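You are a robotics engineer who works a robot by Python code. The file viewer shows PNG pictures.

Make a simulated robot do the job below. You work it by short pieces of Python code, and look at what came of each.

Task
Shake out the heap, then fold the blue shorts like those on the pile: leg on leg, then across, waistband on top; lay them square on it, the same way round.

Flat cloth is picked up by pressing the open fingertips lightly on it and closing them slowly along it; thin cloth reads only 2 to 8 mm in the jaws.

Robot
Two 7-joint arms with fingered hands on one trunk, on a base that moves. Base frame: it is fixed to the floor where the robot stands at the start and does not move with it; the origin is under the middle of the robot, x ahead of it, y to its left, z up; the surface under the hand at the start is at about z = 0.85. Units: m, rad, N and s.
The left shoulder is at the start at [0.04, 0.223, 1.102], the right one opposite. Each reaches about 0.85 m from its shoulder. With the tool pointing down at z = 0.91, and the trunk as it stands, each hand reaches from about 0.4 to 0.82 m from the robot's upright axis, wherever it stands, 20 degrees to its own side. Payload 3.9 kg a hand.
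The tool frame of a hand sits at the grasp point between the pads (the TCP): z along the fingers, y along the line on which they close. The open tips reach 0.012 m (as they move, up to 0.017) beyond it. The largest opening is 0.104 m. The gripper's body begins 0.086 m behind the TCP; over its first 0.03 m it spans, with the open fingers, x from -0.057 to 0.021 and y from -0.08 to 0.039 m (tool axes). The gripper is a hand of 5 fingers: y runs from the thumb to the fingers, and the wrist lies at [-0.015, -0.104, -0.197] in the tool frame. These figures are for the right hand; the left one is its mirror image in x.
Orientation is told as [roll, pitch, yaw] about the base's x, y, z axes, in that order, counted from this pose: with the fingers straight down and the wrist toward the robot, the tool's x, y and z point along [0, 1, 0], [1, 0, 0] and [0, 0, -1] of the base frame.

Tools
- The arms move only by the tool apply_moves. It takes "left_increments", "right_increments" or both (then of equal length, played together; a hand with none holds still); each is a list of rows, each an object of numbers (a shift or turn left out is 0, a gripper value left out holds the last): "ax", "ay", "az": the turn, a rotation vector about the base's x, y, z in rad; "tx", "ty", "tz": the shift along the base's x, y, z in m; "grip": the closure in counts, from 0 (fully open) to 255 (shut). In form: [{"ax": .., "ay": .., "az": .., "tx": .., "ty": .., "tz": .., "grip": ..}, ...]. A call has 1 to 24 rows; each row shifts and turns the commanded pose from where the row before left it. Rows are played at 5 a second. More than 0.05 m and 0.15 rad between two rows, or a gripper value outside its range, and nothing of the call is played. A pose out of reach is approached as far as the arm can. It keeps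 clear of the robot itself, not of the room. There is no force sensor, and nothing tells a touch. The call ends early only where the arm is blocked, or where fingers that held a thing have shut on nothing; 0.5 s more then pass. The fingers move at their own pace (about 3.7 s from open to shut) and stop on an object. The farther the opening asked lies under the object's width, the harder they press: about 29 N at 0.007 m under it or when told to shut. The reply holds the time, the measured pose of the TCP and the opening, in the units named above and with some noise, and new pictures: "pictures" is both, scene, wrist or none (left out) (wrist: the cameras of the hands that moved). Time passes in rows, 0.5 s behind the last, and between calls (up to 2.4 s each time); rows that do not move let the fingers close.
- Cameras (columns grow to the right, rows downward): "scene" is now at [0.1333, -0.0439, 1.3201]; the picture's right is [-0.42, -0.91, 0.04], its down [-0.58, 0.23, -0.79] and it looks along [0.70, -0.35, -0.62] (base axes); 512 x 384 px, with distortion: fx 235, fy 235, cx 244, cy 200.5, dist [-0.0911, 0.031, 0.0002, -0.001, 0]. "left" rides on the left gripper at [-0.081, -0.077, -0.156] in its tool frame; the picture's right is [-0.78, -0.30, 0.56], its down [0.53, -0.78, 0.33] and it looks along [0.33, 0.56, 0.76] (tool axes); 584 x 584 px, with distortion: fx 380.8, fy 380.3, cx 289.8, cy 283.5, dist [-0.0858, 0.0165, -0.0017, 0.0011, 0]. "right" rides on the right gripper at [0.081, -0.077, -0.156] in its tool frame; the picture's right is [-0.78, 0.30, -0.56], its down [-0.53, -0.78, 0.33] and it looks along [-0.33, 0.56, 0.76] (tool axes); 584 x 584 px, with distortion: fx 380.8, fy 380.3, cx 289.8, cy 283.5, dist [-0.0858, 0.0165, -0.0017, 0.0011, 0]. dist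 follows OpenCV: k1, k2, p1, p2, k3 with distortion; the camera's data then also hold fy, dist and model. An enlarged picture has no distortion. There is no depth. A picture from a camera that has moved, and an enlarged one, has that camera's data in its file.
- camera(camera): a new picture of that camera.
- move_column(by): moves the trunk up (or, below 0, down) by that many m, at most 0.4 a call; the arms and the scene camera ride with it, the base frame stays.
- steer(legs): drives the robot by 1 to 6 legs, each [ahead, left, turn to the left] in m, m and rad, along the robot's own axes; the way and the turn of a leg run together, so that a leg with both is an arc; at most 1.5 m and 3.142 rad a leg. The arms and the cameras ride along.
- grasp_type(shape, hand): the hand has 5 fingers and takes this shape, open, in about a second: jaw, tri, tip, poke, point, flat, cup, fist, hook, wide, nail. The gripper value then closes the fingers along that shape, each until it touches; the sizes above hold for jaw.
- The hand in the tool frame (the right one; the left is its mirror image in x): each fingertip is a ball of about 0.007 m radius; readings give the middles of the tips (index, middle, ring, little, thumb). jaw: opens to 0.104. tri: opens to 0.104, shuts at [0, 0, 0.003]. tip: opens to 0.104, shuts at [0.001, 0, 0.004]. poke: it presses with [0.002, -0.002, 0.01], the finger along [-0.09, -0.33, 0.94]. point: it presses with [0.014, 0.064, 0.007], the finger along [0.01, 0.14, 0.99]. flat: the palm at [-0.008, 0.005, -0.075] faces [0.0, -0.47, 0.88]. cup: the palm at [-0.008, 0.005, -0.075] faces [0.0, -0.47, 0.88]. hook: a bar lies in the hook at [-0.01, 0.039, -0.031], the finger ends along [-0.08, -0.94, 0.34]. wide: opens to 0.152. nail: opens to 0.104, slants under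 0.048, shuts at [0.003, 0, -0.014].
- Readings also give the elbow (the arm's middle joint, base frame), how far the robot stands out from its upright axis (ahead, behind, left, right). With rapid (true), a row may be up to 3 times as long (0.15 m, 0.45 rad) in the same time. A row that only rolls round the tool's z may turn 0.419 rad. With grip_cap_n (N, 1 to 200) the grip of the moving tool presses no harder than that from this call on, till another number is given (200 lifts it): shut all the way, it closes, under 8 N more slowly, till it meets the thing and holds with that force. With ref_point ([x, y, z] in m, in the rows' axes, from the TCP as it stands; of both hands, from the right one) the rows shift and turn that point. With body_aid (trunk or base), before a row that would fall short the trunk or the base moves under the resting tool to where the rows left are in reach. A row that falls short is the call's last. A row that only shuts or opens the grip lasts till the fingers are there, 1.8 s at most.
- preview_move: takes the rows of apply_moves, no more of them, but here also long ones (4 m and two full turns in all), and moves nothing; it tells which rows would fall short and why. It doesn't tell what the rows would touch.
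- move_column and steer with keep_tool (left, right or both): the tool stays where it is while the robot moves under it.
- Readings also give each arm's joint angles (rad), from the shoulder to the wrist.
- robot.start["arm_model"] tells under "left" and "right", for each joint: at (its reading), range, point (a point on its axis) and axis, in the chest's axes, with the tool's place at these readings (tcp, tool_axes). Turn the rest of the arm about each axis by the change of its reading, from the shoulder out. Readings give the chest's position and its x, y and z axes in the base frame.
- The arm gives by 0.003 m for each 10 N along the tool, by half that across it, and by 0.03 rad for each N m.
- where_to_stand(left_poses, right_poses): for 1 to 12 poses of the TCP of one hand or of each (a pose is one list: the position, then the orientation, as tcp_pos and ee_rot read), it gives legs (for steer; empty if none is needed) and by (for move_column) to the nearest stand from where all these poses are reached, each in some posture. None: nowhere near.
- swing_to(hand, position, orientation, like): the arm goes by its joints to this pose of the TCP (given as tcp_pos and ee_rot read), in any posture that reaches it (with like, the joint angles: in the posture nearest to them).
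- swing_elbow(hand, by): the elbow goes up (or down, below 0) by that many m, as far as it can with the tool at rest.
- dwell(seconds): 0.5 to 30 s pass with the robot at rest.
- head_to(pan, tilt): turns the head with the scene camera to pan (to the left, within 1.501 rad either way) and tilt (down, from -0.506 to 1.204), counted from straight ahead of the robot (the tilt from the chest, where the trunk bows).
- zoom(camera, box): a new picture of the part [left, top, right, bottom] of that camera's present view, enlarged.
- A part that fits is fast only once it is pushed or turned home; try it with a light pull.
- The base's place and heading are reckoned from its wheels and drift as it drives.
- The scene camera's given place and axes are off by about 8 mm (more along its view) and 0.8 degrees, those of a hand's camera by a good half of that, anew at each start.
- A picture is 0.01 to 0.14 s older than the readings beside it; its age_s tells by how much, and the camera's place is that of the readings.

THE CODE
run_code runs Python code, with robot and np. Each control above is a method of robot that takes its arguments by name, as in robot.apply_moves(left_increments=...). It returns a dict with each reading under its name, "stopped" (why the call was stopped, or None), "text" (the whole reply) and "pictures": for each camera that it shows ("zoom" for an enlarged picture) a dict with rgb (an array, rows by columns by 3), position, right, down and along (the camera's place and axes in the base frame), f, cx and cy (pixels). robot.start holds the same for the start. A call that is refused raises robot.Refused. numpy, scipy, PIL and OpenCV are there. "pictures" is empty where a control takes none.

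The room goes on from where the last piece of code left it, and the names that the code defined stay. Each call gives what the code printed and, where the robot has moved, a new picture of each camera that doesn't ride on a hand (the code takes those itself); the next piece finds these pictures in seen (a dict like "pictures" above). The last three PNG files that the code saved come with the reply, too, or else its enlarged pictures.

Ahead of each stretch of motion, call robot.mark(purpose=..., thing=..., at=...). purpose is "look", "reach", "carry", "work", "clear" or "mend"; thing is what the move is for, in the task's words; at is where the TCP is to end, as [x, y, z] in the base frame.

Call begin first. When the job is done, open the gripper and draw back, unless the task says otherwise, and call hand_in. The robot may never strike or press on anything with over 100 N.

Request:
begin()

```text
The code runs in /workdir/runs/start0.
clock: 0.0
left_tcp_pos: [0.5021, -0.0447, 1.1046]
left_ee_rot: [-0.002, 0.002, 0.0]
left_width: 0.1038
left_shape: jaw
left_fingertips: [[-0.0069, 0.059, 0.0028], [0.0114, 0.0578, 0.0041], [0.0281, 0.0601, -0.0001], [0.0429, 0.0566, -0.0185], [0.0002, -0.0587, 0.0026]]
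left_joint angles: [2.039, 0.175, -1.382, 1.545, 1.29, -1.695, 1.328]
left_elbow: [0.343, 0.26, 1.222]
right_tcp_pos: [0.3559, -0.3874, 1.1691]
right_ee_rot: [0.002, 0.002, 0.002]
right_width: 0.1038
right_shape: jaw
right_fingertips: [[0.0058, 0.0576, 0.0026], [-0.0114, 0.0587, 0.0042], [-0.0278, 0.0589, -0.0007], [-0.0429, 0.0576, -0.0193], [-0.0001, -0.0587, 0.0021]]
right_joint angles: [2.663, 1.41, -1.669, 1.969, 1.717, -1.772, 0.569]
right_elbow: [0.081, -0.543, 1.162]
trunk travel left (down, up): [-0.222, 0.169]
robot x, y, heading: [-0.0016, -0.0014, 0.001]
stands out: [0.58, 0.41, 0.32, 0.61]
chest position: [0.0011, -0.0023, 1.106]
chest axes: [[0.9945, 0.0002, -0.1046], [0.0, 1.0, 0.002], [0.1046, -0.002, 0.9945]]
head pan, tilt: [-0.433, 0.571]
at 0 s; pictures: scene
```

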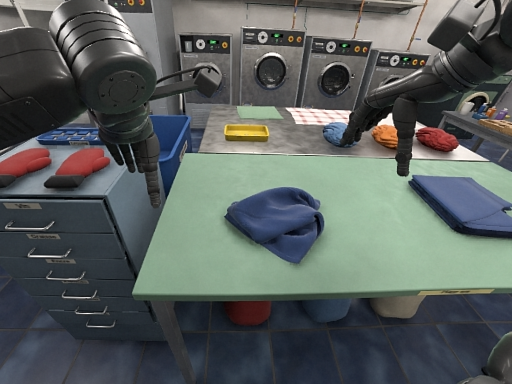

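```python
import json
print({k:(v if k not in('pictures','text','arm_model') else None) for k,v in robot.start.items()})
print(robot.start['arm_model'])
p=robot.start['pictures']['scene']
print({k:v for k,v in p.items() if k!='rgb'})
z1=robot.zoom(camera='scene',box=[205,160,345,280])
z2=robot.zoom(camera='scene',box=[392,150,512,260])
print({k:v for k,v in z1['pictures']['zoom'].items() if k!='rgb'}, z1['pictures']['zoom']['rgb'].shape)
```

```text
{'stopped': None, 'text': None, 'clock': 0.0, 'left_tcp_pos': [0.5021, -0.0447, 1.1046], 'left_ee_rot': [-0.002, 0.002, 0.0], 'left_width': 0.1038, 'left_shape': 'jaw', 'left_fingertips': [[-0.0069, 0.059, 0.0028], [0.0114, 0.0578, 0.0041], [0.0281, 0.0601, -0.0001], [0.0429, 0.0566, -0.0185], [0.0002, -0.0587, 0.0026]], 'left_joint angles': [2.039, 0.175, -1.382, 1.545, 1.29, -1.695, 1.328], 'left_elbow': [0.343, 0.26, 1.222], 'right_tcp_pos': [0.3559, -0.3874, 1.1691], 'right_ee_rot': [0.002, 0.002, 0.002], 'right_width': 0.1038, 'right_shape': 'jaw', 'right_fingertips': [[0.0058, 0.0576, 0.0026], [-0.0114, 0.0587, 0.0042], [-0.0278, 0.0589, -0.0007], [-0.0429, 0.0576, -0.0193], [-0.0001, -0.0587, 0.0021]], 'right_joint angles': [2.663, 1.41, -1.669, 1.969, 1.717, -1.772, 0.569], 'right_elbow': [0.081, -0.543, 1.162], 'trunk travel left (down, up)': [-0.222, 0.169], 'robot x, y, heading': [-0.0016, -0.0014, 0.001], 'stands out': [0.58, 0.41, 0.32, 0.61], 'chest position': [0.0011, -0.0023, 1.106], 'chest axes': [[0.9945, 0.0002, -0.1046], [0.0, 1.0, 0.002], [0.1046, -0.002, 0.9945]], 'head pan, tilt': [-0.433, 0.571], 'pictures': None, 'arm_model': None}
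{'left': {'at': [2.03907, 0.17366, -1.38265, 1.54427, 1.28893, -1.69437, 1.32907], 'range': [[-1.15192, 2.96706], [-0.40143, 2.56563], [-2.56563, 2.56563], [0.03491, 2.51327], [-2.86234, 2.86234], [-2.00713, 2.00713], [-3.00197, 3.00197]], 'point': [[0.0389, 0.1558, 0.0002], [0.039, 0.2253, 0.0001], [0.1253, 0.2423, 0.0438], [0.3281, 0.2628, 0.1508], [0.3543, 0.1737, 0.1844], [0.3728, -0.0242, 0.2374], [0.4103, -0.0244, 0.1971]], 'axis': [[-0.0002, -1.0, 0.002], [-0.4521, 0.0019, 0.8919], [-0.8786, -0.1735, -0.445], [0.473, -0.1862, -0.8612], [-0.0899, 0.9621, -0.2573], [-0.7104, -0.243, -0.6605], [-0.6817, 0.0039, 0.7317]], 'slides': [False, False, False, False, False, False, False], 'tcp': [0.4972, -0.0402, 0.0521], 'tool_axes': [[-0.0001, 1.0, -0.0054], [0.9946, 0.0006, 0.1041], [0.1041, -0.0053, -0.9946]]}, 'right': {'at': [2.66372, 1.41023, -1.66906, 1.96856, 1.71758, -1.77099, 0.56898], 'range': [[-1.15192, 2.96706], [-0.40143, 2.56563], [-2.56563, 2.56563], [0.03491, 2.51327], [-2.86234, 2.86234], [-2.00713, 2.00713], [-3.00197, 3.00197]], 'point': [[0.0389, -0.1513, 0.0008], [0.0389, -0.2208, 0.001], [0.0461, -0.3178, 0.0152], [0.0736, -0.5409, 0.0647], [0.1244, -0.5065, 0.1422], [0.2206, -0.3974, 0.2876], [0.2581, -0.3974, 0.2473]], 'axis': [[-0.0002, -1.0, 0.002], [0.8884, -0.0011, -0.459], [0.0732, -0.9869, 0.1441], [-0.8396, 0.017, 0.5429], [0.4678, 0.5305, 0.7069], [0.3958, -0.8409, 0.3691], [0.6815, -0.0005, -0.7318]], 'slides': [False, False, False, False, False, False, False], 'tcp': [0.3449, -0.3826, 0.1022], 'tool_axes': [[-0.0018, 1.0, -0.0023], [0.9946, 0.002, 0.1039], [0.1039, -0.0021, -0.9946]]}}
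{'position': array([ 0.1333, -0.0439,  1.3201]), 'right': array([-0.4172, -0.9078,  0.042 ]), 'down': array([-0.5753,  0.228 , -0.7855]), 'along': array([ 0.7035, -0.3519, -0.6175]), 'f': 235.0, 'cx': 244.0, 'cy': 200.5, 'fy': 235.0, 'dist': array([-0.0911,  0.031 ,  0.0002, -0.001 ,  0.    ]), 'model': 'radial', 'age_s': 0.029}
{'position': array([ 0.1333, -0.0439,  1.3201]), 'right': array([-0.4172, -0.9078,  0.042 ]), 'down': array([-0.5753,  0.228 , -0.7855]), 'along': array([ 0.7035, -0.3519, -0.6175]), 'f': 733.8, 'cx': 155.4, 'cy': 129.0, 'age_s': 0.029} (384, 512, 3)
at 0 s; pictures: 002_zoom.png, 003_zoom.png
```

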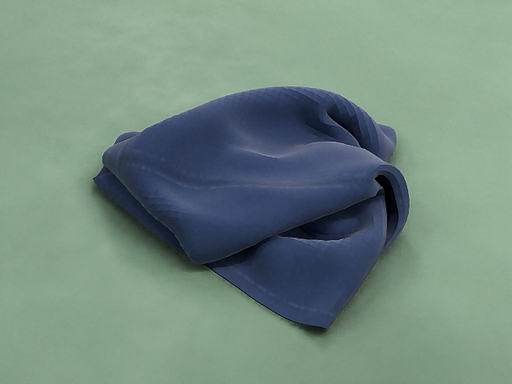

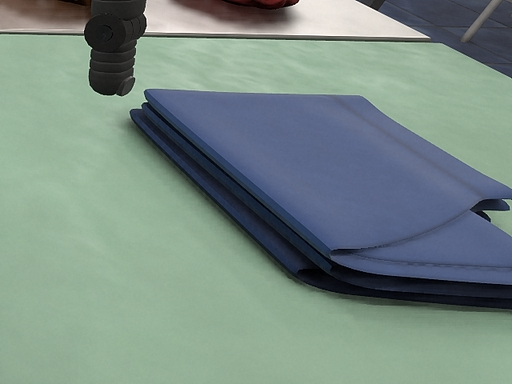

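```python
import cv2, numpy as np
from PIL import Image
from scipy.spatial.transform import Rotation as Rot
def save(p,name,scale=1):
    a=p['rgb'] if isinstance(p,dict) else p
    im=Image.fromarray(np.asarray(a).astype(np.uint8))
    if scale!=1: im=im.resize((int(im.width*scale),int(im.height*scale)),Image.LANCZOS)
    im.save(name)
def KD(p):
    K=np.array([[p['f'],0,p['cx']],[0,p.get('fy',p['f']),p['cy']],[0,0,1.]])
    D=np.array(p.get('dist',np.zeros(5)),float)
    return K,D
def RM(p): return np.array([p['right'],p['down'],p['along']],float)
def ray(p,uv):
    K,D=KD(p)
    n=cv2.undistortPointsIter(np.array(uv,float).reshape(-1,1,2),K,D,None,None,(3,50,1e-9)).reshape(-1,2)
    d=np.c_[n,np.ones(len(n))]@RM(p)
    return d/np.linalg.norm(d,axis=1,keepdims=True)
def onz(p,uv,z=0.85):
    d=ray(p,uv); o=np.array(p['position'],float)
    t=(z-o[2])/d[:,2]
    return o+d*t[:,None]
def proj(p,P):
    K,D=KD(p)
    Q=(np.array(P,float).reshape(-1,3)-np.array(p['position']))@RM(p).T
    uv,_=cv2.projectPoints(Q.reshape(-1,1,3),np.zeros(3),np.zeros(3),K,D)
    return uv.reshape(-1,2)
def ortho(p,x0,x1,y0,y1,z=0.85,res=0.001,grid=0.05):
    # image: up = +x, left = +y
    xs=np.arange(x1,x0,-res); ys=np.arange(y1,y0,-res)
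    X,Y=np.meshgrid(xs,ys,indexing='ij')
    P=np.stack([X,Y,np.full_like(X,z)],-1).reshape(-1,3)
    Q=(P-np.array(p['position']))@RM(p).T
    K,D=KD(p)
    x=Q[:,0]/Q[:,2];y=Q[:,1]/Q[:,2];r2=x*x+y*y
    s=1+D[0]*r2+D[1]*r2**2+D[4]*r2**3
    xd=x*s+2*D[2]*x*y+D[3]*(r2+2*x*x); yd=y*s+D[2]*(r2+2*y*y)+2*D[3]*x*y
    u=K[0,0]*xd+K[0,2]; v=K[1,1]*yd+K[1,2]
    bad=(Q[:,2]<=0.01)|(r2>3.0); u[bad]=-10;v[bad]=-10
    im=cv2.remap(np.ascontiguousarray(p['rgb']).astype(np.uint8),u.reshape(X.shape).astype(np.float32),v.reshape(X.shape).astype(np.float32),cv2.INTER_CUBIC)
    if grid:
        ov=im.copy()
        for gx in np.arange(np.ceil(x0/grid)*grid,x1,grid):
            r=int(round((x1-gx)/res)); cv2.line(ov,(0,r),(im.shape[1],r),(255,255,0),1)
        for gy in np.arange(np.ceil(y0/grid)*grid,y1,grid):
            c=int(round((y1-gy)/res)); cv2.line(ov,(c,0),(c,im.shape[0]),(255,255,0),1)
        im=cv2.addWeighted(im,0.78,ov,0.22,0)
        for gx in np.arange(np.ceil(x0/grid)*grid,x1,grid):
            r=int(round((x1-gx)/res)); cv2.putText(im,'%.2f'%gx,(2,r-2),0,0.4,(255,255,255),1)
        for gy in np.arange(np.ceil(y0/grid)*grid,y1,grid):
            c=int(round((y1-gy)/res)); cv2.putText(im,'%.2f'%gy,(c-18,12),0,0.36,(255,255,255),1)
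    return im
def tri(obs):
    A=np.zeros((3,3));b=np.zeros(3);L=[]
    for p,uv in obs:
        d=ray(p,[uv])[0];o=np.array(p['position'],float);M=np.eye(3)-np.outer(d,d);A+=M;b+=M@o;L.append((M,o))
    X=np.linalg.solve(A,b)
    return X,[float(np.linalg.norm(M@(X-o))) for M,o in L]
np.set_printoptions(precision=4,suppress=True)
def cam(c): 
    r=robot.camera(camera=c); return r['pictures'][c]
S0=cam('scene');L0=cam('left');R0=cam('right')
save(L0,'L0.png');save(R0,'R0.png')
save(ortho(S0,0.2,1.1,-1.2,0.3,res=0.0015,grid=0.1),'o.png')
for q in (L0,R0): print({k:v for k,v in q.items() if k!='rgb'})
```

```text
{'position': array([ 0.4257, -0.126 ,  1.261 ]), 'right': array([-0.2963, -0.776 , -0.5568]), 'down': array([-0.7772,  0.5348, -0.3317]), 'along': array([ 0.5551,  0.3345, -0.7615]), 'f': 380.8, 'cx': 289.8, 'cy': 283.5, 'fy': 380.3, 'dist': array([-0.0858,  0.0165, -0.0017,  0.0011,  0.    ]), 'model': 'radial', 'age_s': 0.039}
{'position': array([ 0.2786, -0.3064,  1.3245]), 'right': array([ 0.2977, -0.7777,  0.5536]), 'down': array([-0.7763, -0.5347, -0.3337]), 'along': array([ 0.5556, -0.3304, -0.763 ]), 'f': 380.8, 'cx': 289.8, 'cy': 283.5, 'fy': 380.3, 'dist': array([-0.0858,  0.0165, -0.0017,  0.0011,  0.    ]), 'model': 'radial', 'age_s': 0.021}
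at 0 s; pictures: L0.png, R0.png, o.png
```

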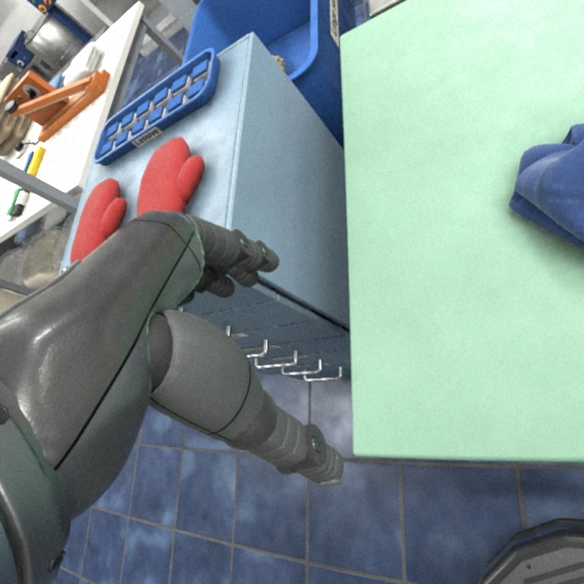

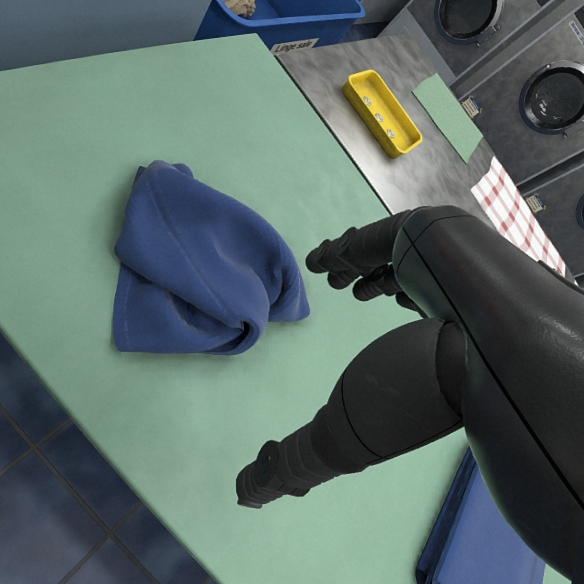

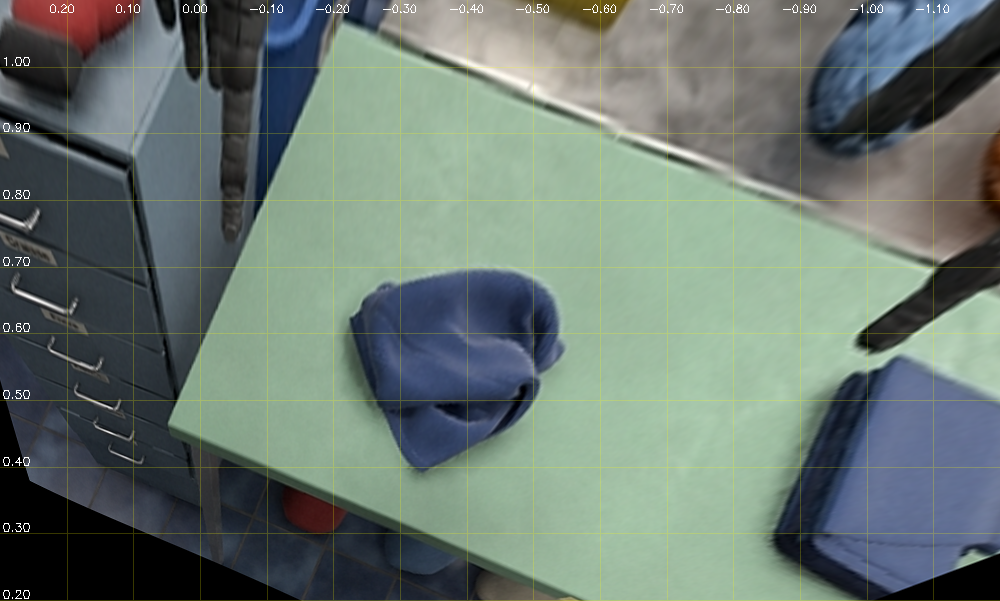

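```python
print(tri([(S0,(133.5,294)),(L0,(353.5,456))]))
print(tri([(S0,(186,153)),(L0,(340,38)),(R0,(257,34))]))
print(tri([(S0,(297,263)),(R0,(117,351))]))
robot.mark(purpose='look',thing='the pile of folded shorts',at=[0.356,-0.387,1.169])
r=robot.head_to(pan=-1.05,tilt=0.6)
S1=r['pictures']['scene']
print(r['text'])
save(S1,'S1.png',2)
```

```text
(array([0.4834, 0.0578, 0.8271]), [0.009389685891465731, 0.009389685891465835])
(array([ 1.1482, -0.2229,  0.826 ]), [0.019385199261334387, 0.008191272339325754, 0.013690125509446555])
(array([ 0.402 , -0.337 ,  0.8369]), [0.001265641880353387, 0.001265641880353389])
clock: 1.4
left_tcp_pos: [0.5018, -0.0448, 1.1046]
left_ee_rot: [0.0, 0.002, 0.0]
left_width: 0.1038
left_shape: jaw
left_fingertips: [[-0.0069, 0.059, 0.0028], [0.0114, 0.0578, 0.0041], [0.0281, 0.0601, -0.0001], [0.0429, 0.0566, -0.0185], [0.0002, -0.0587, 0.0026]]
left_joint angles: [2.039, 0.173, -1.382, 1.543, 1.29, -1.696, 1.328]
left_elbow: [0.343, 0.26, 1.222]
right_tcp_pos: [0.3557, -0.3875, 1.1695]
right_ee_rot: [0.004, 0.002, 0.002]
right_width: 0.1038
right_shape: jaw
right_fingertips: [[0.0058, 0.0576, 0.0026], [-0.0114, 0.0587, 0.0042], [-0.0278, 0.0589, -0.0007], [-0.0429, 0.0576, -0.0193], [-0.0001, -0.0587, 0.0021]]
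right_joint angles: [2.663, 1.41, -1.669, 1.967, 1.719, -1.772, 0.569]
right_elbow: [0.081, -0.543, 1.162]
trunk travel left (down, up): [-0.222, 0.169]
robot x, y, heading: [-0.0016, -0.0014, 0.001]
stands out: [0.58, 0.41, 0.32, 0.61]
chest position: [0.0011, -0.0023, 1.106]
chest axes: [[0.9945, 0.0002, -0.1046], [0.0, 1.0, 0.0021], [0.1046, -0.0021, 0.9945]]
head pan, tilt: [-1.051, 0.602]
at 1 s; pictures: scene, S1.png
```

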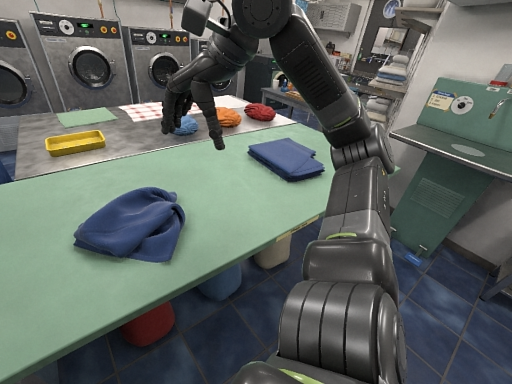

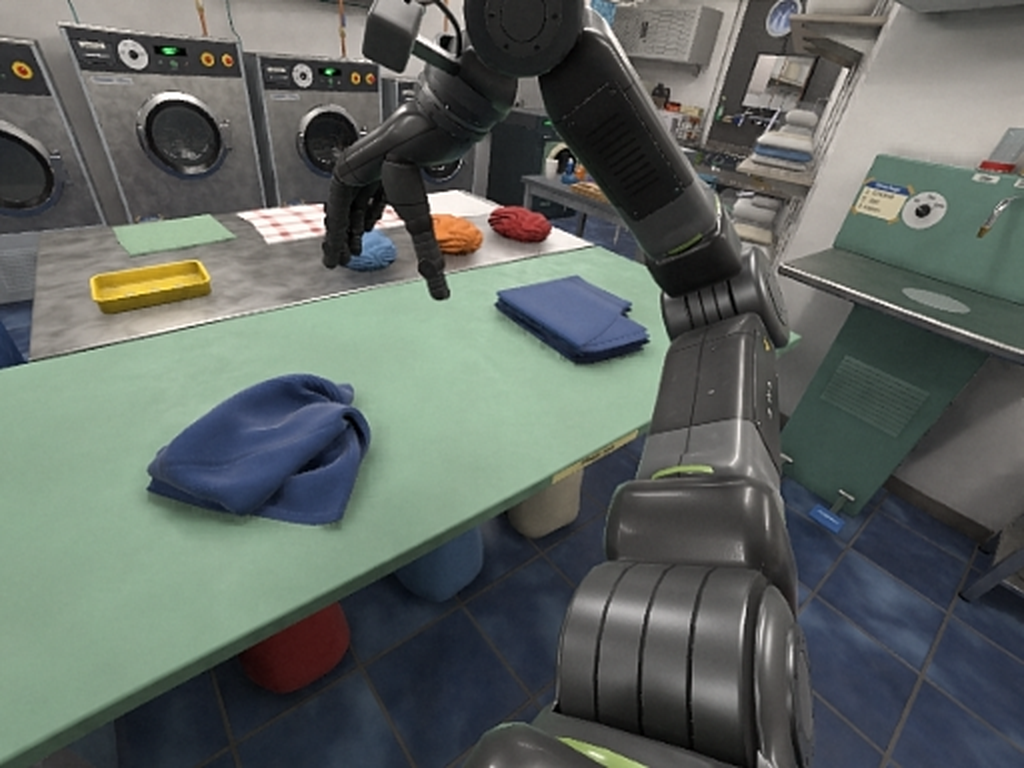

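```python
zp=robot.zoom(camera='scene',box=[240,125,335,195])['pictures']['zoom']
zh=robot.zoom(camera='scene',box=[65,175,195,275])['pictures']['zoom']
zr=robot.zoom(camera='right',box=[95,145,325,375])['pictures']['zoom']
save(zp,'a.png',2);save(zh,'b.png',2);save(zr,'c.png',1.6)
```

```text
at 1 s; pictures: a.png, b.png, c.png
```

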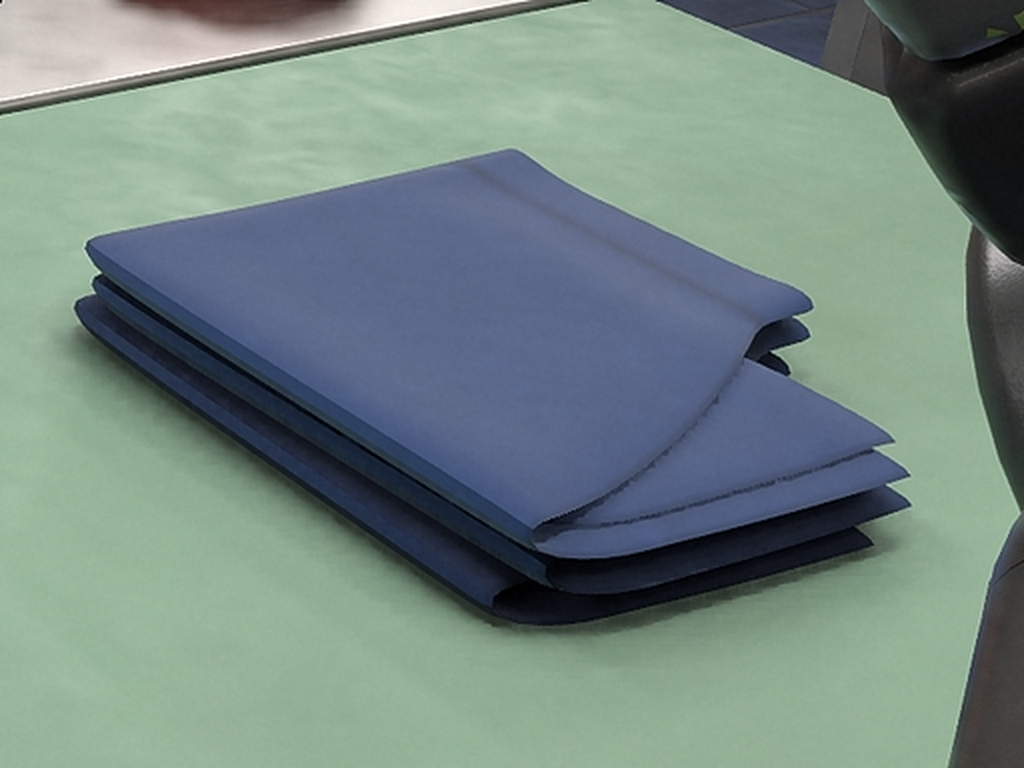

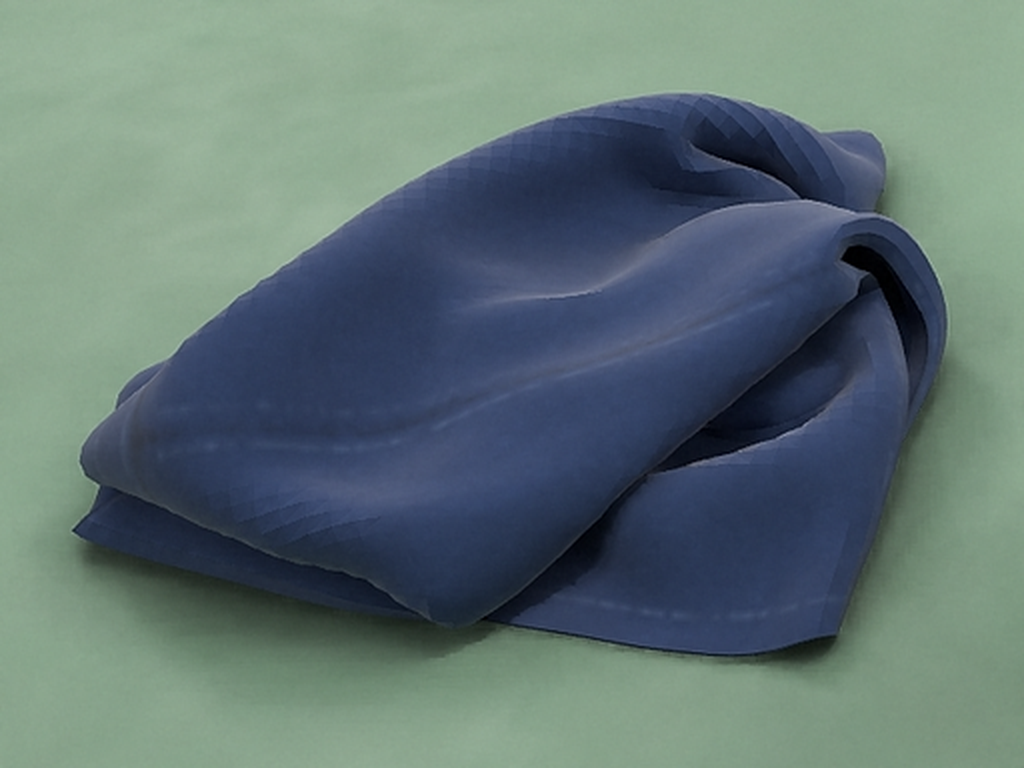

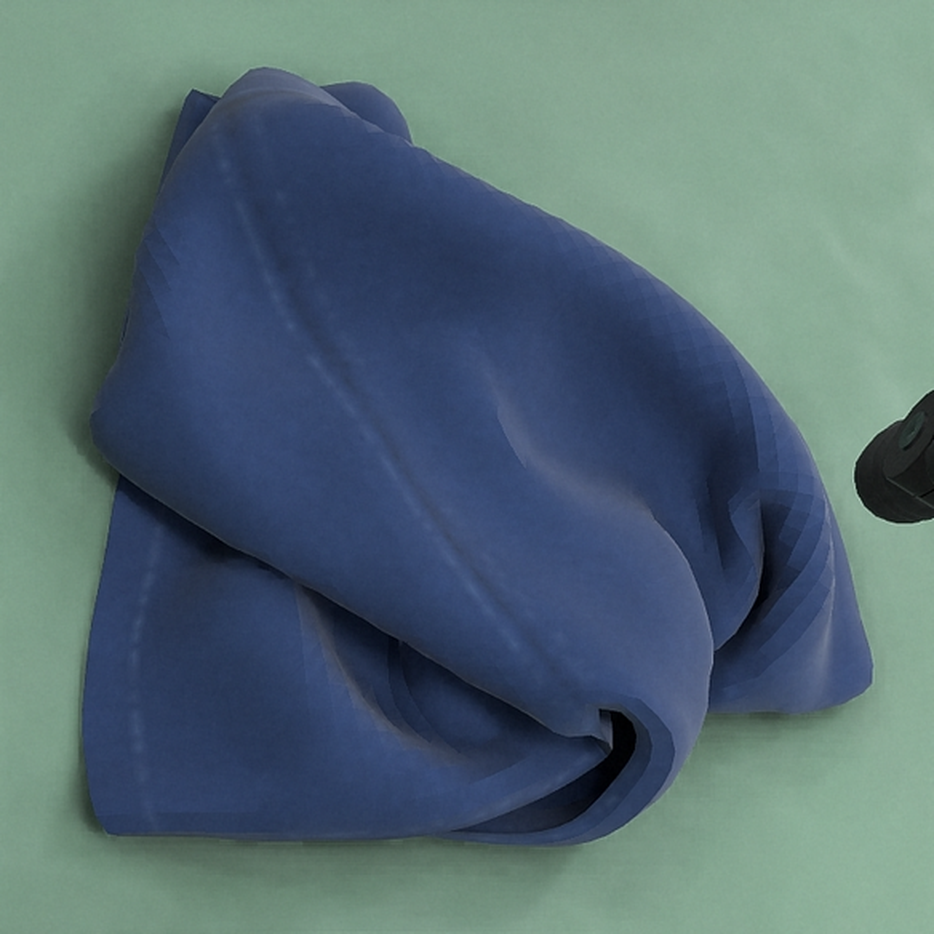

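```python
pts={'foldfar':(88,243),'waistfar':(515,150),'waistnear':(812,303),'foldnear':(533,532),'hemnear':(895,440),'band1':(462,162),'band2':(752,318)}
for z in (0.865,0.88):
    print(z)
    for k,v in pts.items(): print(k,onz(zp,[np.array(v)/2],z)[0])
for z in (0.835,0.85):
    print(z,onz(zp,np.array([(78,315),(497,610),(875,546)])/2,z))
    print('S0 front',onz(S0,[(133.5,294),(300,293),(500,288)],z))
    print('S1 front',onz(S1,[(0,372),(200,280),(320,214),(400,168)],z))
    print('S1 back',onz(S1,[(0,184),(150,154),(298,123)],z))
save(ortho(zp,0.05,0.7,-1.45,-0.8,z=0.87,res=0.0008),'o.png')
save(ortho(S1,-0.3,1.2,-1.8,0.2,z=0.84,res=0.002,grid=0.1),'o2.png')
```

```text
0.865
foldfar [ 0.5446 -0.9948  0.865 ]
waistfar [ 0.4351 -1.2301  0.865 ]
waistnear [ 0.2648 -1.1573  0.865 ]
foldnear [ 0.2941 -0.8853  0.865 ]
hemnear [ 0.2001 -1.051   0.865 ]
band1 [ 0.4499 -1.1974  0.865 ]
band2 [ 0.2822 -1.1234  0.865 ]
0.88
foldfar [ 0.5298 -0.965   0.88  ]
waistfar [ 0.4238 -1.1925  0.88  ]
waistnear [ 0.2591 -1.1221  0.88  ]
foldnear [ 0.2875 -0.859   0.88  ]
hemnear [ 0.1965 -1.0193  0.88  ]
band1 [ 0.4381 -1.1608  0.88  ]
band2 [ 0.2759 -1.0893  0.88  ]
0.835 [[ 0.5413 -0.9859  0.835 ]
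 [ 0.2976 -0.8741  0.835 ]
 [ 0.1904 -1.017   0.835 ]]
S0 front [[ 0.4716  0.0478  0.835 ]
 [ 0.3286 -0.2969  0.835 ]
 [ 0.1249 -0.7722  0.835 ]]
S1 front [[ 0.4671 -0.007   0.835 ]
 [ 0.3025 -0.3322  0.835 ]
 [ 0.1276 -0.7485  0.835 ]
 [-0.1282 -1.3601  0.835 ]]
S1 back [[ 1.093  -0.238   0.835 ]
 [ 0.8682 -0.7004  0.835 ]
 [ 0.4998 -1.5918  0.835 ]]
0.85 [[ 0.5274 -0.9582  0.85  ]
 [ 0.2912 -0.8498  0.85  ]
 [ 0.1874 -0.9883  0.85  ]]
S0 front [[ 0.4611  0.045   0.85  ]
 [ 0.3225 -0.2891  0.85  ]
 [ 0.1252 -0.7497  0.85  ]]
S1 front [[ 0.4555 -0.0095  0.85  ]
 [ 0.296  -0.3247  0.85  ]
 [ 0.1265 -0.7281  0.85  ]
 [-0.1214 -1.3208  0.85  ]]
S1 back [[ 1.0621 -0.2334  0.85  ]
 [ 0.8442 -0.6815  0.85  ]
 [ 0.4872 -1.5453  0.85  ]]
at 1 s; pictures: o.png, o2.png
```

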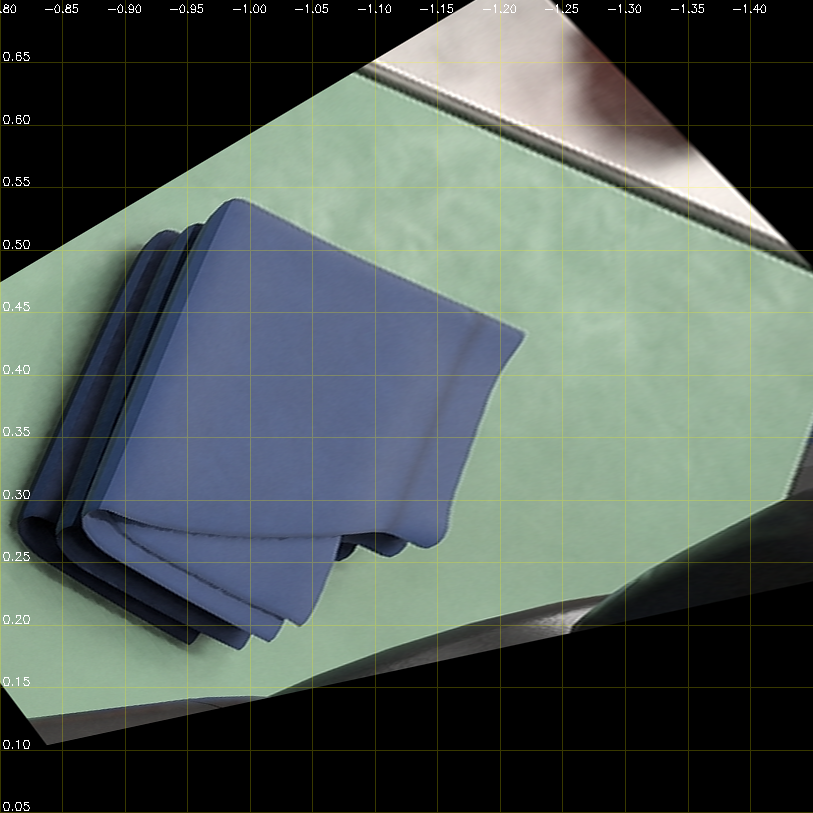

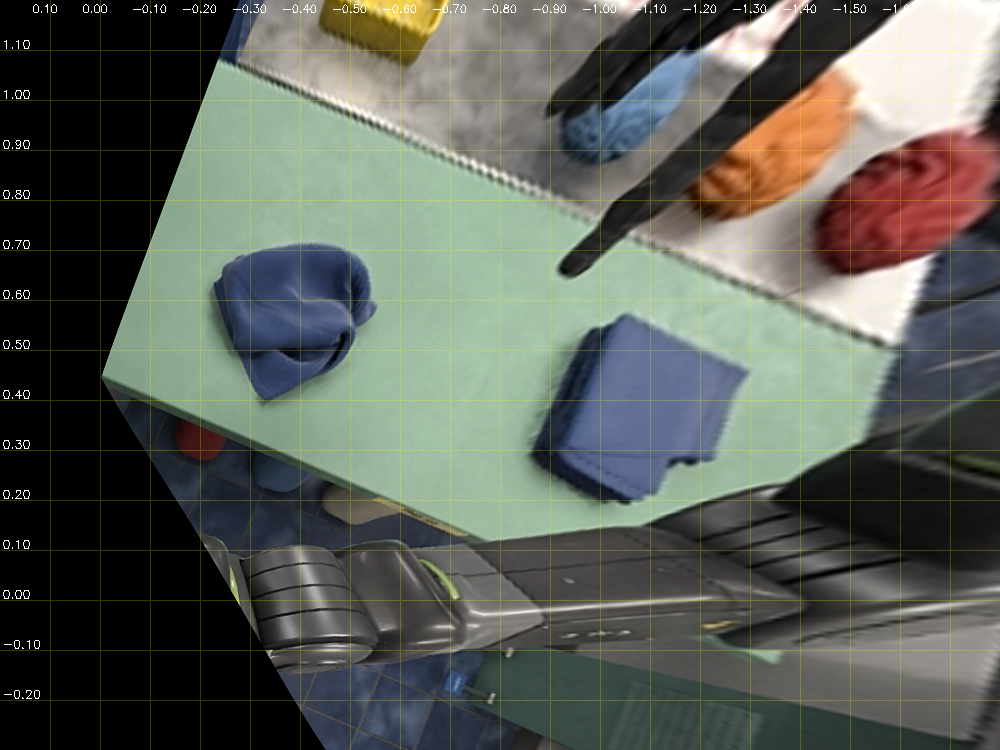

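```python
TH=-0.400
U=np.array([np.cos(TH),np.sin(TH),0]);V=np.array([-np.sin(TH),np.cos(TH),0]);Z=np.array([0,0,1.])
TB=np.array([U,V,Z])
def T(P): return np.array(P,float)@TB.T     # base->table frame
def B(Q): return np.array(Q,float)@TB       # table->base
print('front',T(onz(S0,[(133.5,294),(300,293),(500,288)],0.84)))
print('front',T(onz(S1,[(0,372),(200,280),(320,214),(400,168)],0.84)))
print('L0 front',T(onz(L0,[(354,456),(580,460)],0.84)))
print('back',T(onz(S1,[(0,184),(150,154),(298,123)],0.84)))
print('buckets',T(onz(S0,[(248,326),(326,322),(396,319)],0.0)), T(onz(S1,[(150,346),(222,301),(272,269)],0.0)))
print('leg',T(onz(S0,[(192,383)],0.0)))
for z in (0.15,0.3,0.45): print('base',z,onz(L0,[(490,575),(520,535),(560,521),(583,521)],z))
for x in (0.82,0.88,0.94,1.0):
    r=robot.preview_move(right_increments=[dict(tx=x-0.356,ty=0.387-0.22,tz=0.85-1.169)])
    print(x,r['text'])
```

```text
front [[ 0.4129  0.2255  0.84  ]
 [ 0.4154 -0.1439  0.84  ]
 [ 0.4129 -0.6557  0.84  ]]
front [[ 0.4297  0.1732  0.84  ]
 [ 0.405  -0.1867  0.84  ]
 [ 0.406  -0.6336  0.84  ]
 [ 0.4086 -1.2897  0.84  ]]
L0 front [[0.4234 0.2453 0.84  ]
 [0.4244 0.0325 0.84  ]]
back [[ 1.0893  0.2038  0.84  ]
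 [ 1.0626 -0.3043  0.84  ]
 [ 1.0703 -1.2588  0.84  ]]
buckets [[ 0.7022 -0.0838  0.    ]
 [ 0.7121 -0.5289  0.    ]
 [ 0.7104 -0.9588  0.    ]] [[ 0.7003 -0.0328  0.    ]
 [ 0.7063 -0.4734  0.    ]
 [ 0.7109 -0.8834  0.    ]]
leg [[0.4387 0.1883 0.    ]]
base 0.15 [[ 0.2159  0.1525  0.15  ]
 [ 0.2718  0.0481  0.15  ]
 [ 0.2717 -0.0448  0.15  ]
 [ 0.2575 -0.0869  0.15  ]]
base 0.3 [[ 0.2443  0.1149  0.3   ]
 [ 0.2925  0.0246  0.3   ]
 [ 0.2925 -0.0558  0.3   ]
 [ 0.2802 -0.0922  0.3   ]]
base 0.45 [[ 0.2726  0.0773  0.45  ]
 [ 0.3133  0.0011  0.45  ]
 [ 0.3133 -0.0667  0.45  ]
 [ 0.3029 -0.0975  0.45  ]]
0.82 right hand would fall short: row 1 (row 1: the arm is stretched; short by 0.056 m and 0.0 rad; the last pose is in reach with the trunk moved by -0.15 m; with body_aid the robot looks for a place from which the rows are in reach)
right fingertips at the last pose, as now bent (base frame): [[0.877, -0.213, 0.848], [0.878, -0.23, 0.847], [0.878, -0.247, 0.851], [0.876, -0.262, 0.87], [0.76, -0.219, 0.849]]
0.88 right hand would fall short: row 1 (row 1: the arm is stretched; short by 0.127 m and 0.0 rad; no clear posture reaches the last pose from here; it does with the base 0.1 m ahead and 0.0 to the left and the trunk moved by -0.15; with body_aid the robot looks for a place from which the rows are in reach)
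right fingertips at the last pose, as now bent (base frame): [[0.937, -0.213, 0.848], [0.938, -0.23, 0.847], [0.938, -0.247, 0.851], [0.936, -0.262, 0.87], [0.82, -0.219, 0.849]]
0.94 right hand would fall short: row 1 (row 1: the arm is stretched; short by 0.196 m and 0.0 rad; no clear posture reaches the last pose from here; it does with the base 0.2 m ahead and 0.0 to the left and the trunk moved by -0.15; with body_aid the robot looks for a place from which the rows are in reach)
right fingertips at the last pose, as now bent (base frame): [[0.997, -0.213, 0.848], [0.998, -0.23, 0.847], [0.998, -0.247, 0.851], [0.996, -0.262, 0.87], [0.88, -0.219, 0.849]]
1.0 right hand would fall short: row 1 (row 1: the arm is stretched; short by 0.263 m and 0.0 rad; no clear posture reaches the last pose from here; it does with the base 0.3 m ahead and 0.0 to the left; with body_aid the robot looks for a place from which the rows are in reach)
right fingertips at the last pose, as now bent (base frame): [[1.057, -0.213, 0.848], [1.058, -0.23, 0.847], [1.058, -0.247, 0.851], [1.056, -0.262, 0.87], [0.94, -0.219, 0.849]]
at 1 s; pictures: scene
```

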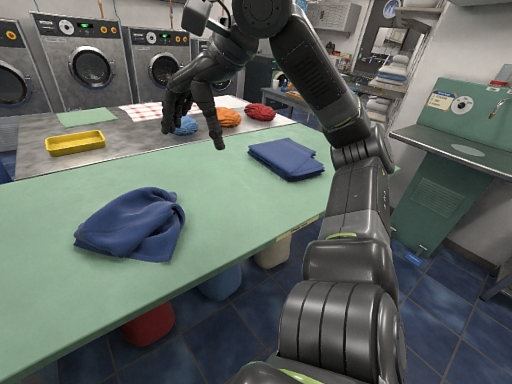

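```python
state={}
def upd(r):
    for k,v in r.items():
        if k not in('pictures',): state[k]=v
    return r
upd(robot.start)
def leg_to(uT,vT,head):
    x,y,h=state['robot x, y, heading']
    tgt=B([uT,vT,0])[:2]; d=tgt-np.array([x,y]); c,s=np.cos(h),np.sin(h)
    d=np.array([c*d[0]+s*d[1],-s*d[0]+c*d[1]]); w=head-h
    if abs(w)<1e-4: return [float(d[0]),float(d[1]),0.0]
    M=np.array([[np.sin(w)/w,-(1-np.cos(w))/w],[(1-np.cos(w))/w,np.sin(w)/w]])
    q=np.linalg.solve(M,d); return [float(q[0]),float(q[1]),float(w)]
lg=leg_to(0.08,-0.2,TH);print(lg)
robot.mark(purpose='reach',thing='the heap (blue shorts)',at=B([0.58,-0.245,1.105]).tolist())
r=upd(robot.steer(legs=[lg]))
r=upd(robot.head_to(pan=0.0,tilt=0.62))
print(r['text'])
S2=r['pictures']['scene'];L2=cam('left');R2=cam('right')
save(L2,'L.png');save(R2,'R.png')
```

```text
[0.04012461281976459, -0.2116520824744836, -0.401]
clock: 5.6
left_tcp_pos: [0.4444, -0.4488, 1.1046]
left_ee_rot: [0.0, 0.002, -0.391]
left_width: 0.1038
left_shape: jaw
left_fingertips: [[-0.0069, 0.059, 0.0028], [0.0114, 0.0578, 0.0041], [0.0281, 0.0601, -0.0001], [0.0429, 0.0566, -0.0185], [0.0002, -0.0587, 0.0026]]
left_joint angles: [2.039, 0.173, -1.382, 1.543, 1.29, -1.696, 1.328]
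left_elbow: [0.414, -0.107, 1.222]
right_tcp_pos: [0.1787, -0.7096, 1.1692]
right_ee_rot: [0.003, 0.003, -0.389]
right_width: 0.1038
right_shape: jaw
right_fingertips: [[0.0058, 0.0576, 0.0026], [-0.0114, 0.0587, 0.0042], [-0.0278, 0.0589, -0.0007], [-0.0429, 0.0576, -0.0193], [-0.0001, -0.0587, 0.0021]]
right_joint angles: [2.663, 1.41, -1.669, 1.967, 1.719, -1.772, 0.569]
right_elbow: [-0.135, -0.749, 1.162]
trunk travel left (down, up): [-0.222, 0.169]
robot x, y, heading: [-0.0046, -0.2145, -0.388]
stands out: [0.58, 0.41, 0.32, 0.61]
chest position: [-0.0022, -0.2183, 1.106]
chest axes: [[0.9193, -0.3795, -0.1046], [0.3818, 0.9243, 0.002], [0.0959, -0.0418, 0.9945]]
head pan, tilt: [-0.002, 0.62]
at 6 s; pictures: scene, L.png, R.png
```

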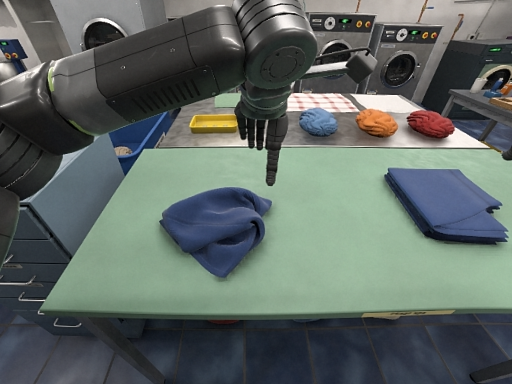

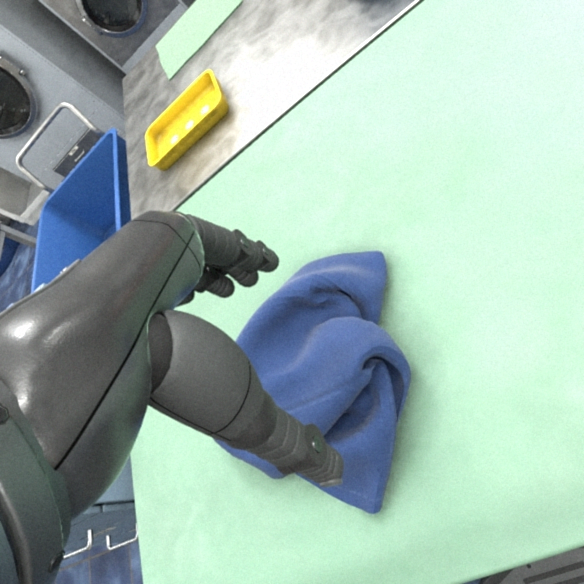

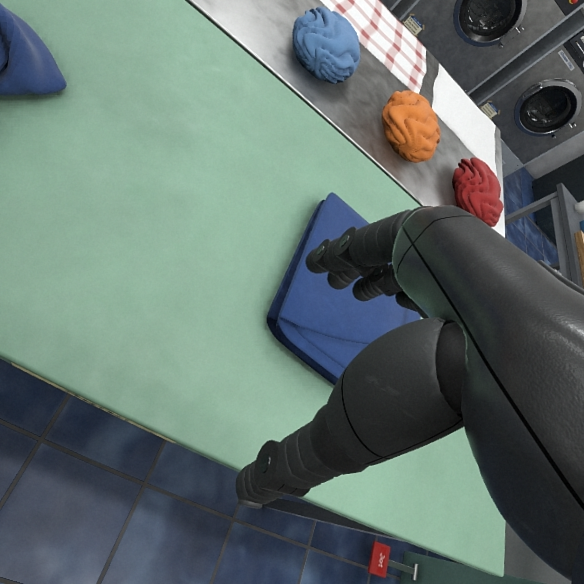

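```python
def zoom(c,box): return robot.zoom(camera=c,box=[int(b) for b in box])['pictures']['zoom']
zh2=zoom('scene',[150,175,290,285]); zp2=zoom('scene',[378,155,512,255]); zl2=zoom('left',[180,240,460,520])
save(zh2,'a.png',2);save(zp2,'b.png',2);save(zl2,'c.png',1.6)
print(T(onz(S2,[(40,311),(250,314),(500,309),(143,149),(300,147),(490,149)],0.84)))
```

```text
[[ 0.4103  0.2238  0.84  ]
 [ 0.4163 -0.2112  0.84  ]
 [ 0.4185 -0.7357  0.84  ]
 [ 1.0803  0.2261  0.84  ]
 [ 1.0953 -0.4273  0.84  ]
 [ 1.1092 -1.288   0.84  ]]
at 6 s; pictures: a.png, b.png, c.png
```

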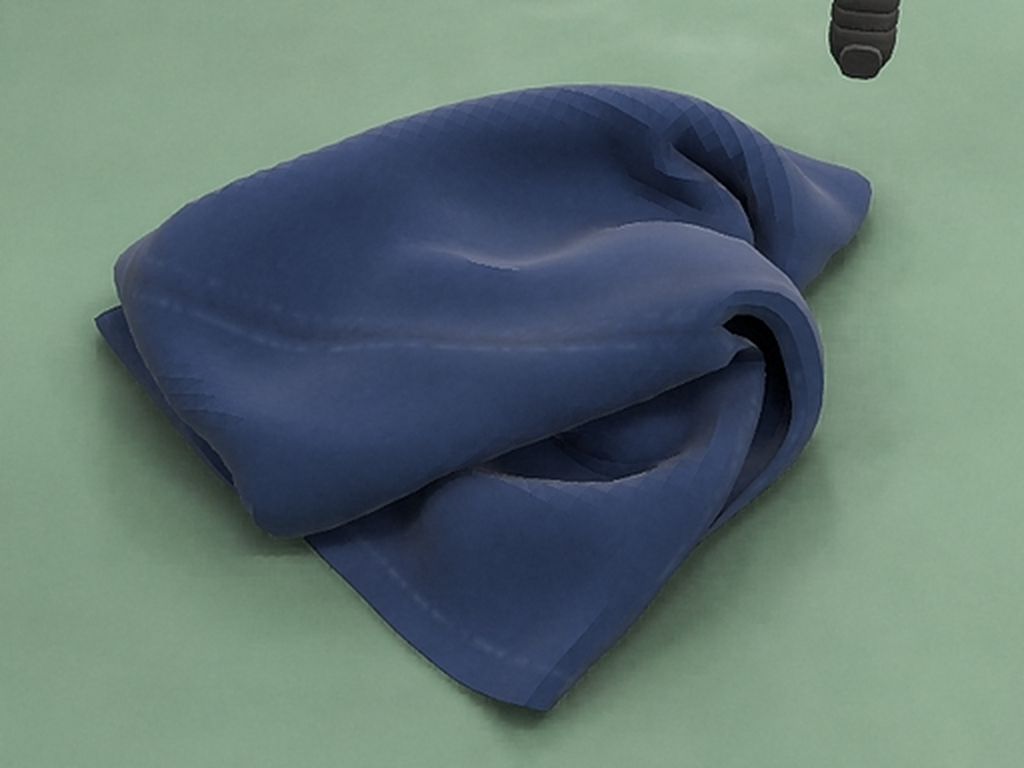

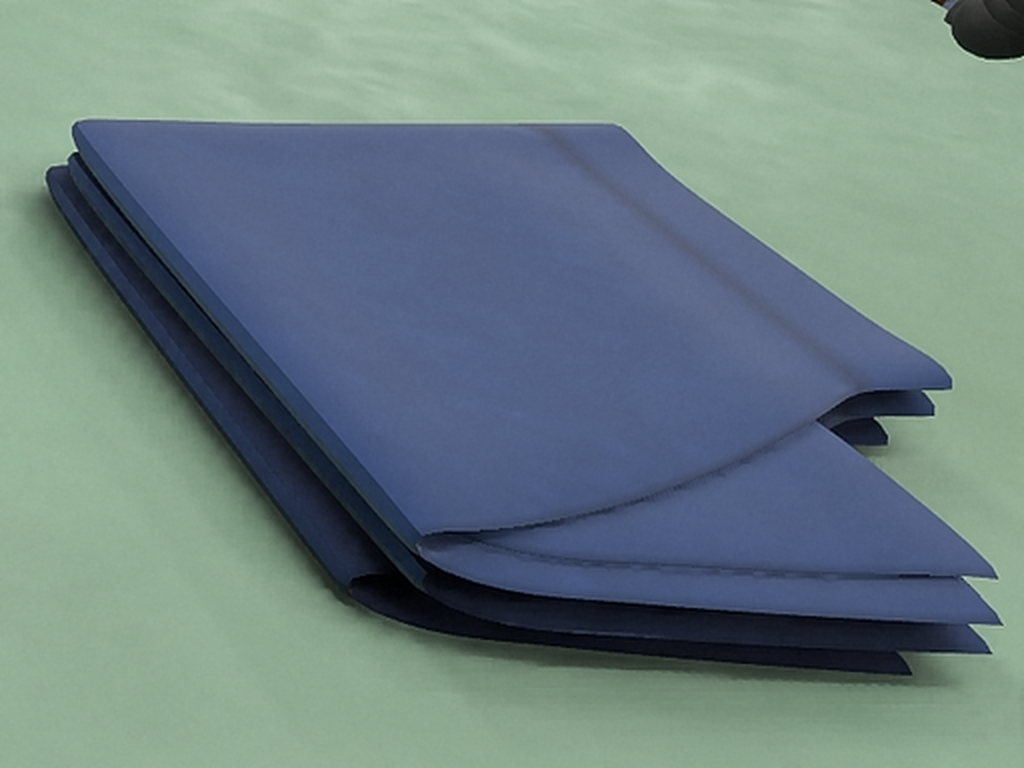

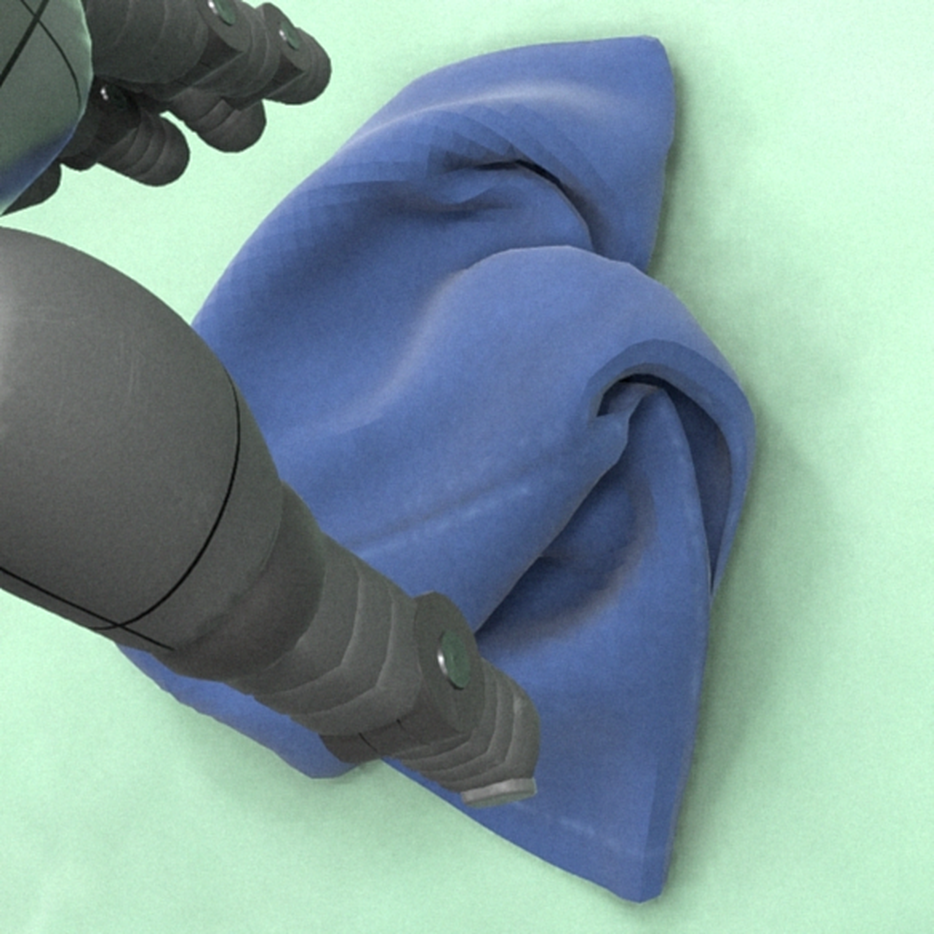

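```python
z1p=z1['pictures']['zoom']
def tt(name,obs):
    X,e=tri([(p,np.array(uv)/s) for p,uv,s in obs]); print(name,T(X),np.round(e,4)); return X
tt('hem in',[(zr,(105,833),1.6),(zh2,(548,710),2),(zl2,(650,900),1.6),(zh,(835,637),2),(z1p,(327,329),1)])
tt('hem in (hands only)',[(zr,(105,833),1.6),(zl2,(650,900),1.6)])
tt('hem out',[(zr,(192,90),1.6),(zh2,(95,320),2),(zh,(73,530),2),(z1p,(93,179),1)])
tt('bulge',[(zr,(250,72),1.6),(zh2,(116,268),2),(zh,(82,455),2),(z1p,(103,155),1)])
tt('seam x band',[(zr,(228,125),1.6),(zh2,(140,275),2),(zh,(135,437),2)])
tt('seam mid',[(zr,(310,350),1.6),(zh2,(320,348),2),(zh,(390,445),2)])
tt('crotch',[(zr,(605,712),1.6),(zh2,(724,322),2),(zl2,(597,412),1.6),(zh,(842,255),2)])
tt('near bulge',[(zr,(92,425),1.6),(zh2,(270,533),2),(zh,(452,626),2),(z1p,(197,263),1),(zl2,(318,777),1.6)])
tt('far right',[(zr,(872,685),1.6),(zh2,(870,185),2),(zl2,(655,40),1.6),(zh,(880,140),2)])
z2p=z2['pictures']['zoom']
tt('pile foldfar',[(zp,(88,243),2),(zp2,(76,124),2),(z2p,(145,91),1),(R2,(331,193),1)])
tt('pile waistfar',[(zp,(515,150),2),(zp2,(620,126),2),(z2p,(362,96),1)])
tt('pile foldnear',[(zp,(533,532),2),(zp2,(420,537),2),(z2p,(331,250),1),(R2,(278,318),1)])
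tt('pile waistnear',[(zp,(812,303),2),(zp2,(951,380),2)])
tt('pile hemnear',[(zp,(895,440),2),(zp2,(998,577),2)])
tt('pile hem low',[(zp,(875,546),2),(zp2,(912,673),2)])
```

```text
hem in [ 0.4983 -0.1516  0.8435] [0.0043 0.0049 0.0155 0.0059 0.006 ]
hem in (hands only) [ 0.5008 -0.1516  0.8681] [0.0061 0.0061]
hem out [0.6778 0.041  0.838 ] [0.0116 0.005  0.0029 0.0063]
bulge [0.689  0.0309 0.8584] [0.0114 0.0059 0.0029 0.0053]
seam x band [0.6647 0.0131 0.8758] [0.0041 0.0035 0.0023]
seam mid [ 0.658  -0.055   0.8402] [0.002  0.0031 0.0015]
crotch [ 0.6274 -0.2129  0.8922] [0.0083 0.0051 0.0123 0.0079]
near bulge [ 0.5662 -0.0495  0.8495] [0.0085 0.007  0.0081 0.0109 0.0181]
far right [ 0.7654 -0.2822  0.838 ] [0.0122 0.0066 0.0153 0.0122]
pile foldfar [ 0.8976 -0.7046  0.8719] [0.0105 0.003  0.0076 0.0175]
pile waistfar [ 0.8595 -0.9351  0.8866] [0.0081 0.0071 0.0031]
pile foldnear [ 0.6212 -0.7012  0.8702] [0.0076 0.0019 0.0058 0.0085]
pile waistnear [ 0.7923 -1.1098  0.7912] [0.0049 0.0049]
pile hemnear [ 0.6611 -1.0044  0.8023] [0.003 0.003]
pile hem low [ 0.6435 -0.9862  0.7603] [0.0033 0.0033]
at 6 s; pictures: none, as the robot has not moved
```

```python
R0M=np.array([[0,1,0],[1,0,0],[0,0,-1.]]).T   # columns: tool axes in base at zero orientation
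def toolR(rpy): return Rot.from_euler('xyz',rpy).as_matrix()@R0M
def tips(hand,st=None):
    st=st or state
    return np.array(st[hand+'_tcp_pos'])+np.array(st[hand+'_fingertips'])@toolR(st[hand+'_ee_rot']).T
def overlay(p,P,scale=1.5,rad=0.007):
    im=cv2.resize(np.ascontiguousarray(p['rgb']).astype(np.uint8),None,fx=scale,fy=scale,interpolation=cv2.INTER_CUBIC)
    im=(255*(im/255.)**0.7).astype(np.uint8)
    for X,uv in zip(np.array(P).reshape(-1,3),proj(p,P)):
        d=np.linalg.norm(X-p['position'])
        c=tuple(int(round((a+0.5)*scale-0.5)) for a in uv)
        cv2.circle(im,c,max(2,int(rad/d*p['f']*scale)),(255,0,0),1); cv2.circle(im,c,1,(255,0,0),-1)
    return im
za=zoom('scene',[220,110,320,195]); zb=zoom('left',[150,200,450,500]); zc=zoom('right',[170,210,480,520])
save(overlay(za,tips('left'),2),'a.png');save(overlay(zb,tips('left')),'b.png');save(overlay(zc,tips('right')),'c.png')
```

```text
at 6 s; pictures: a.png, b.png, c.png
```

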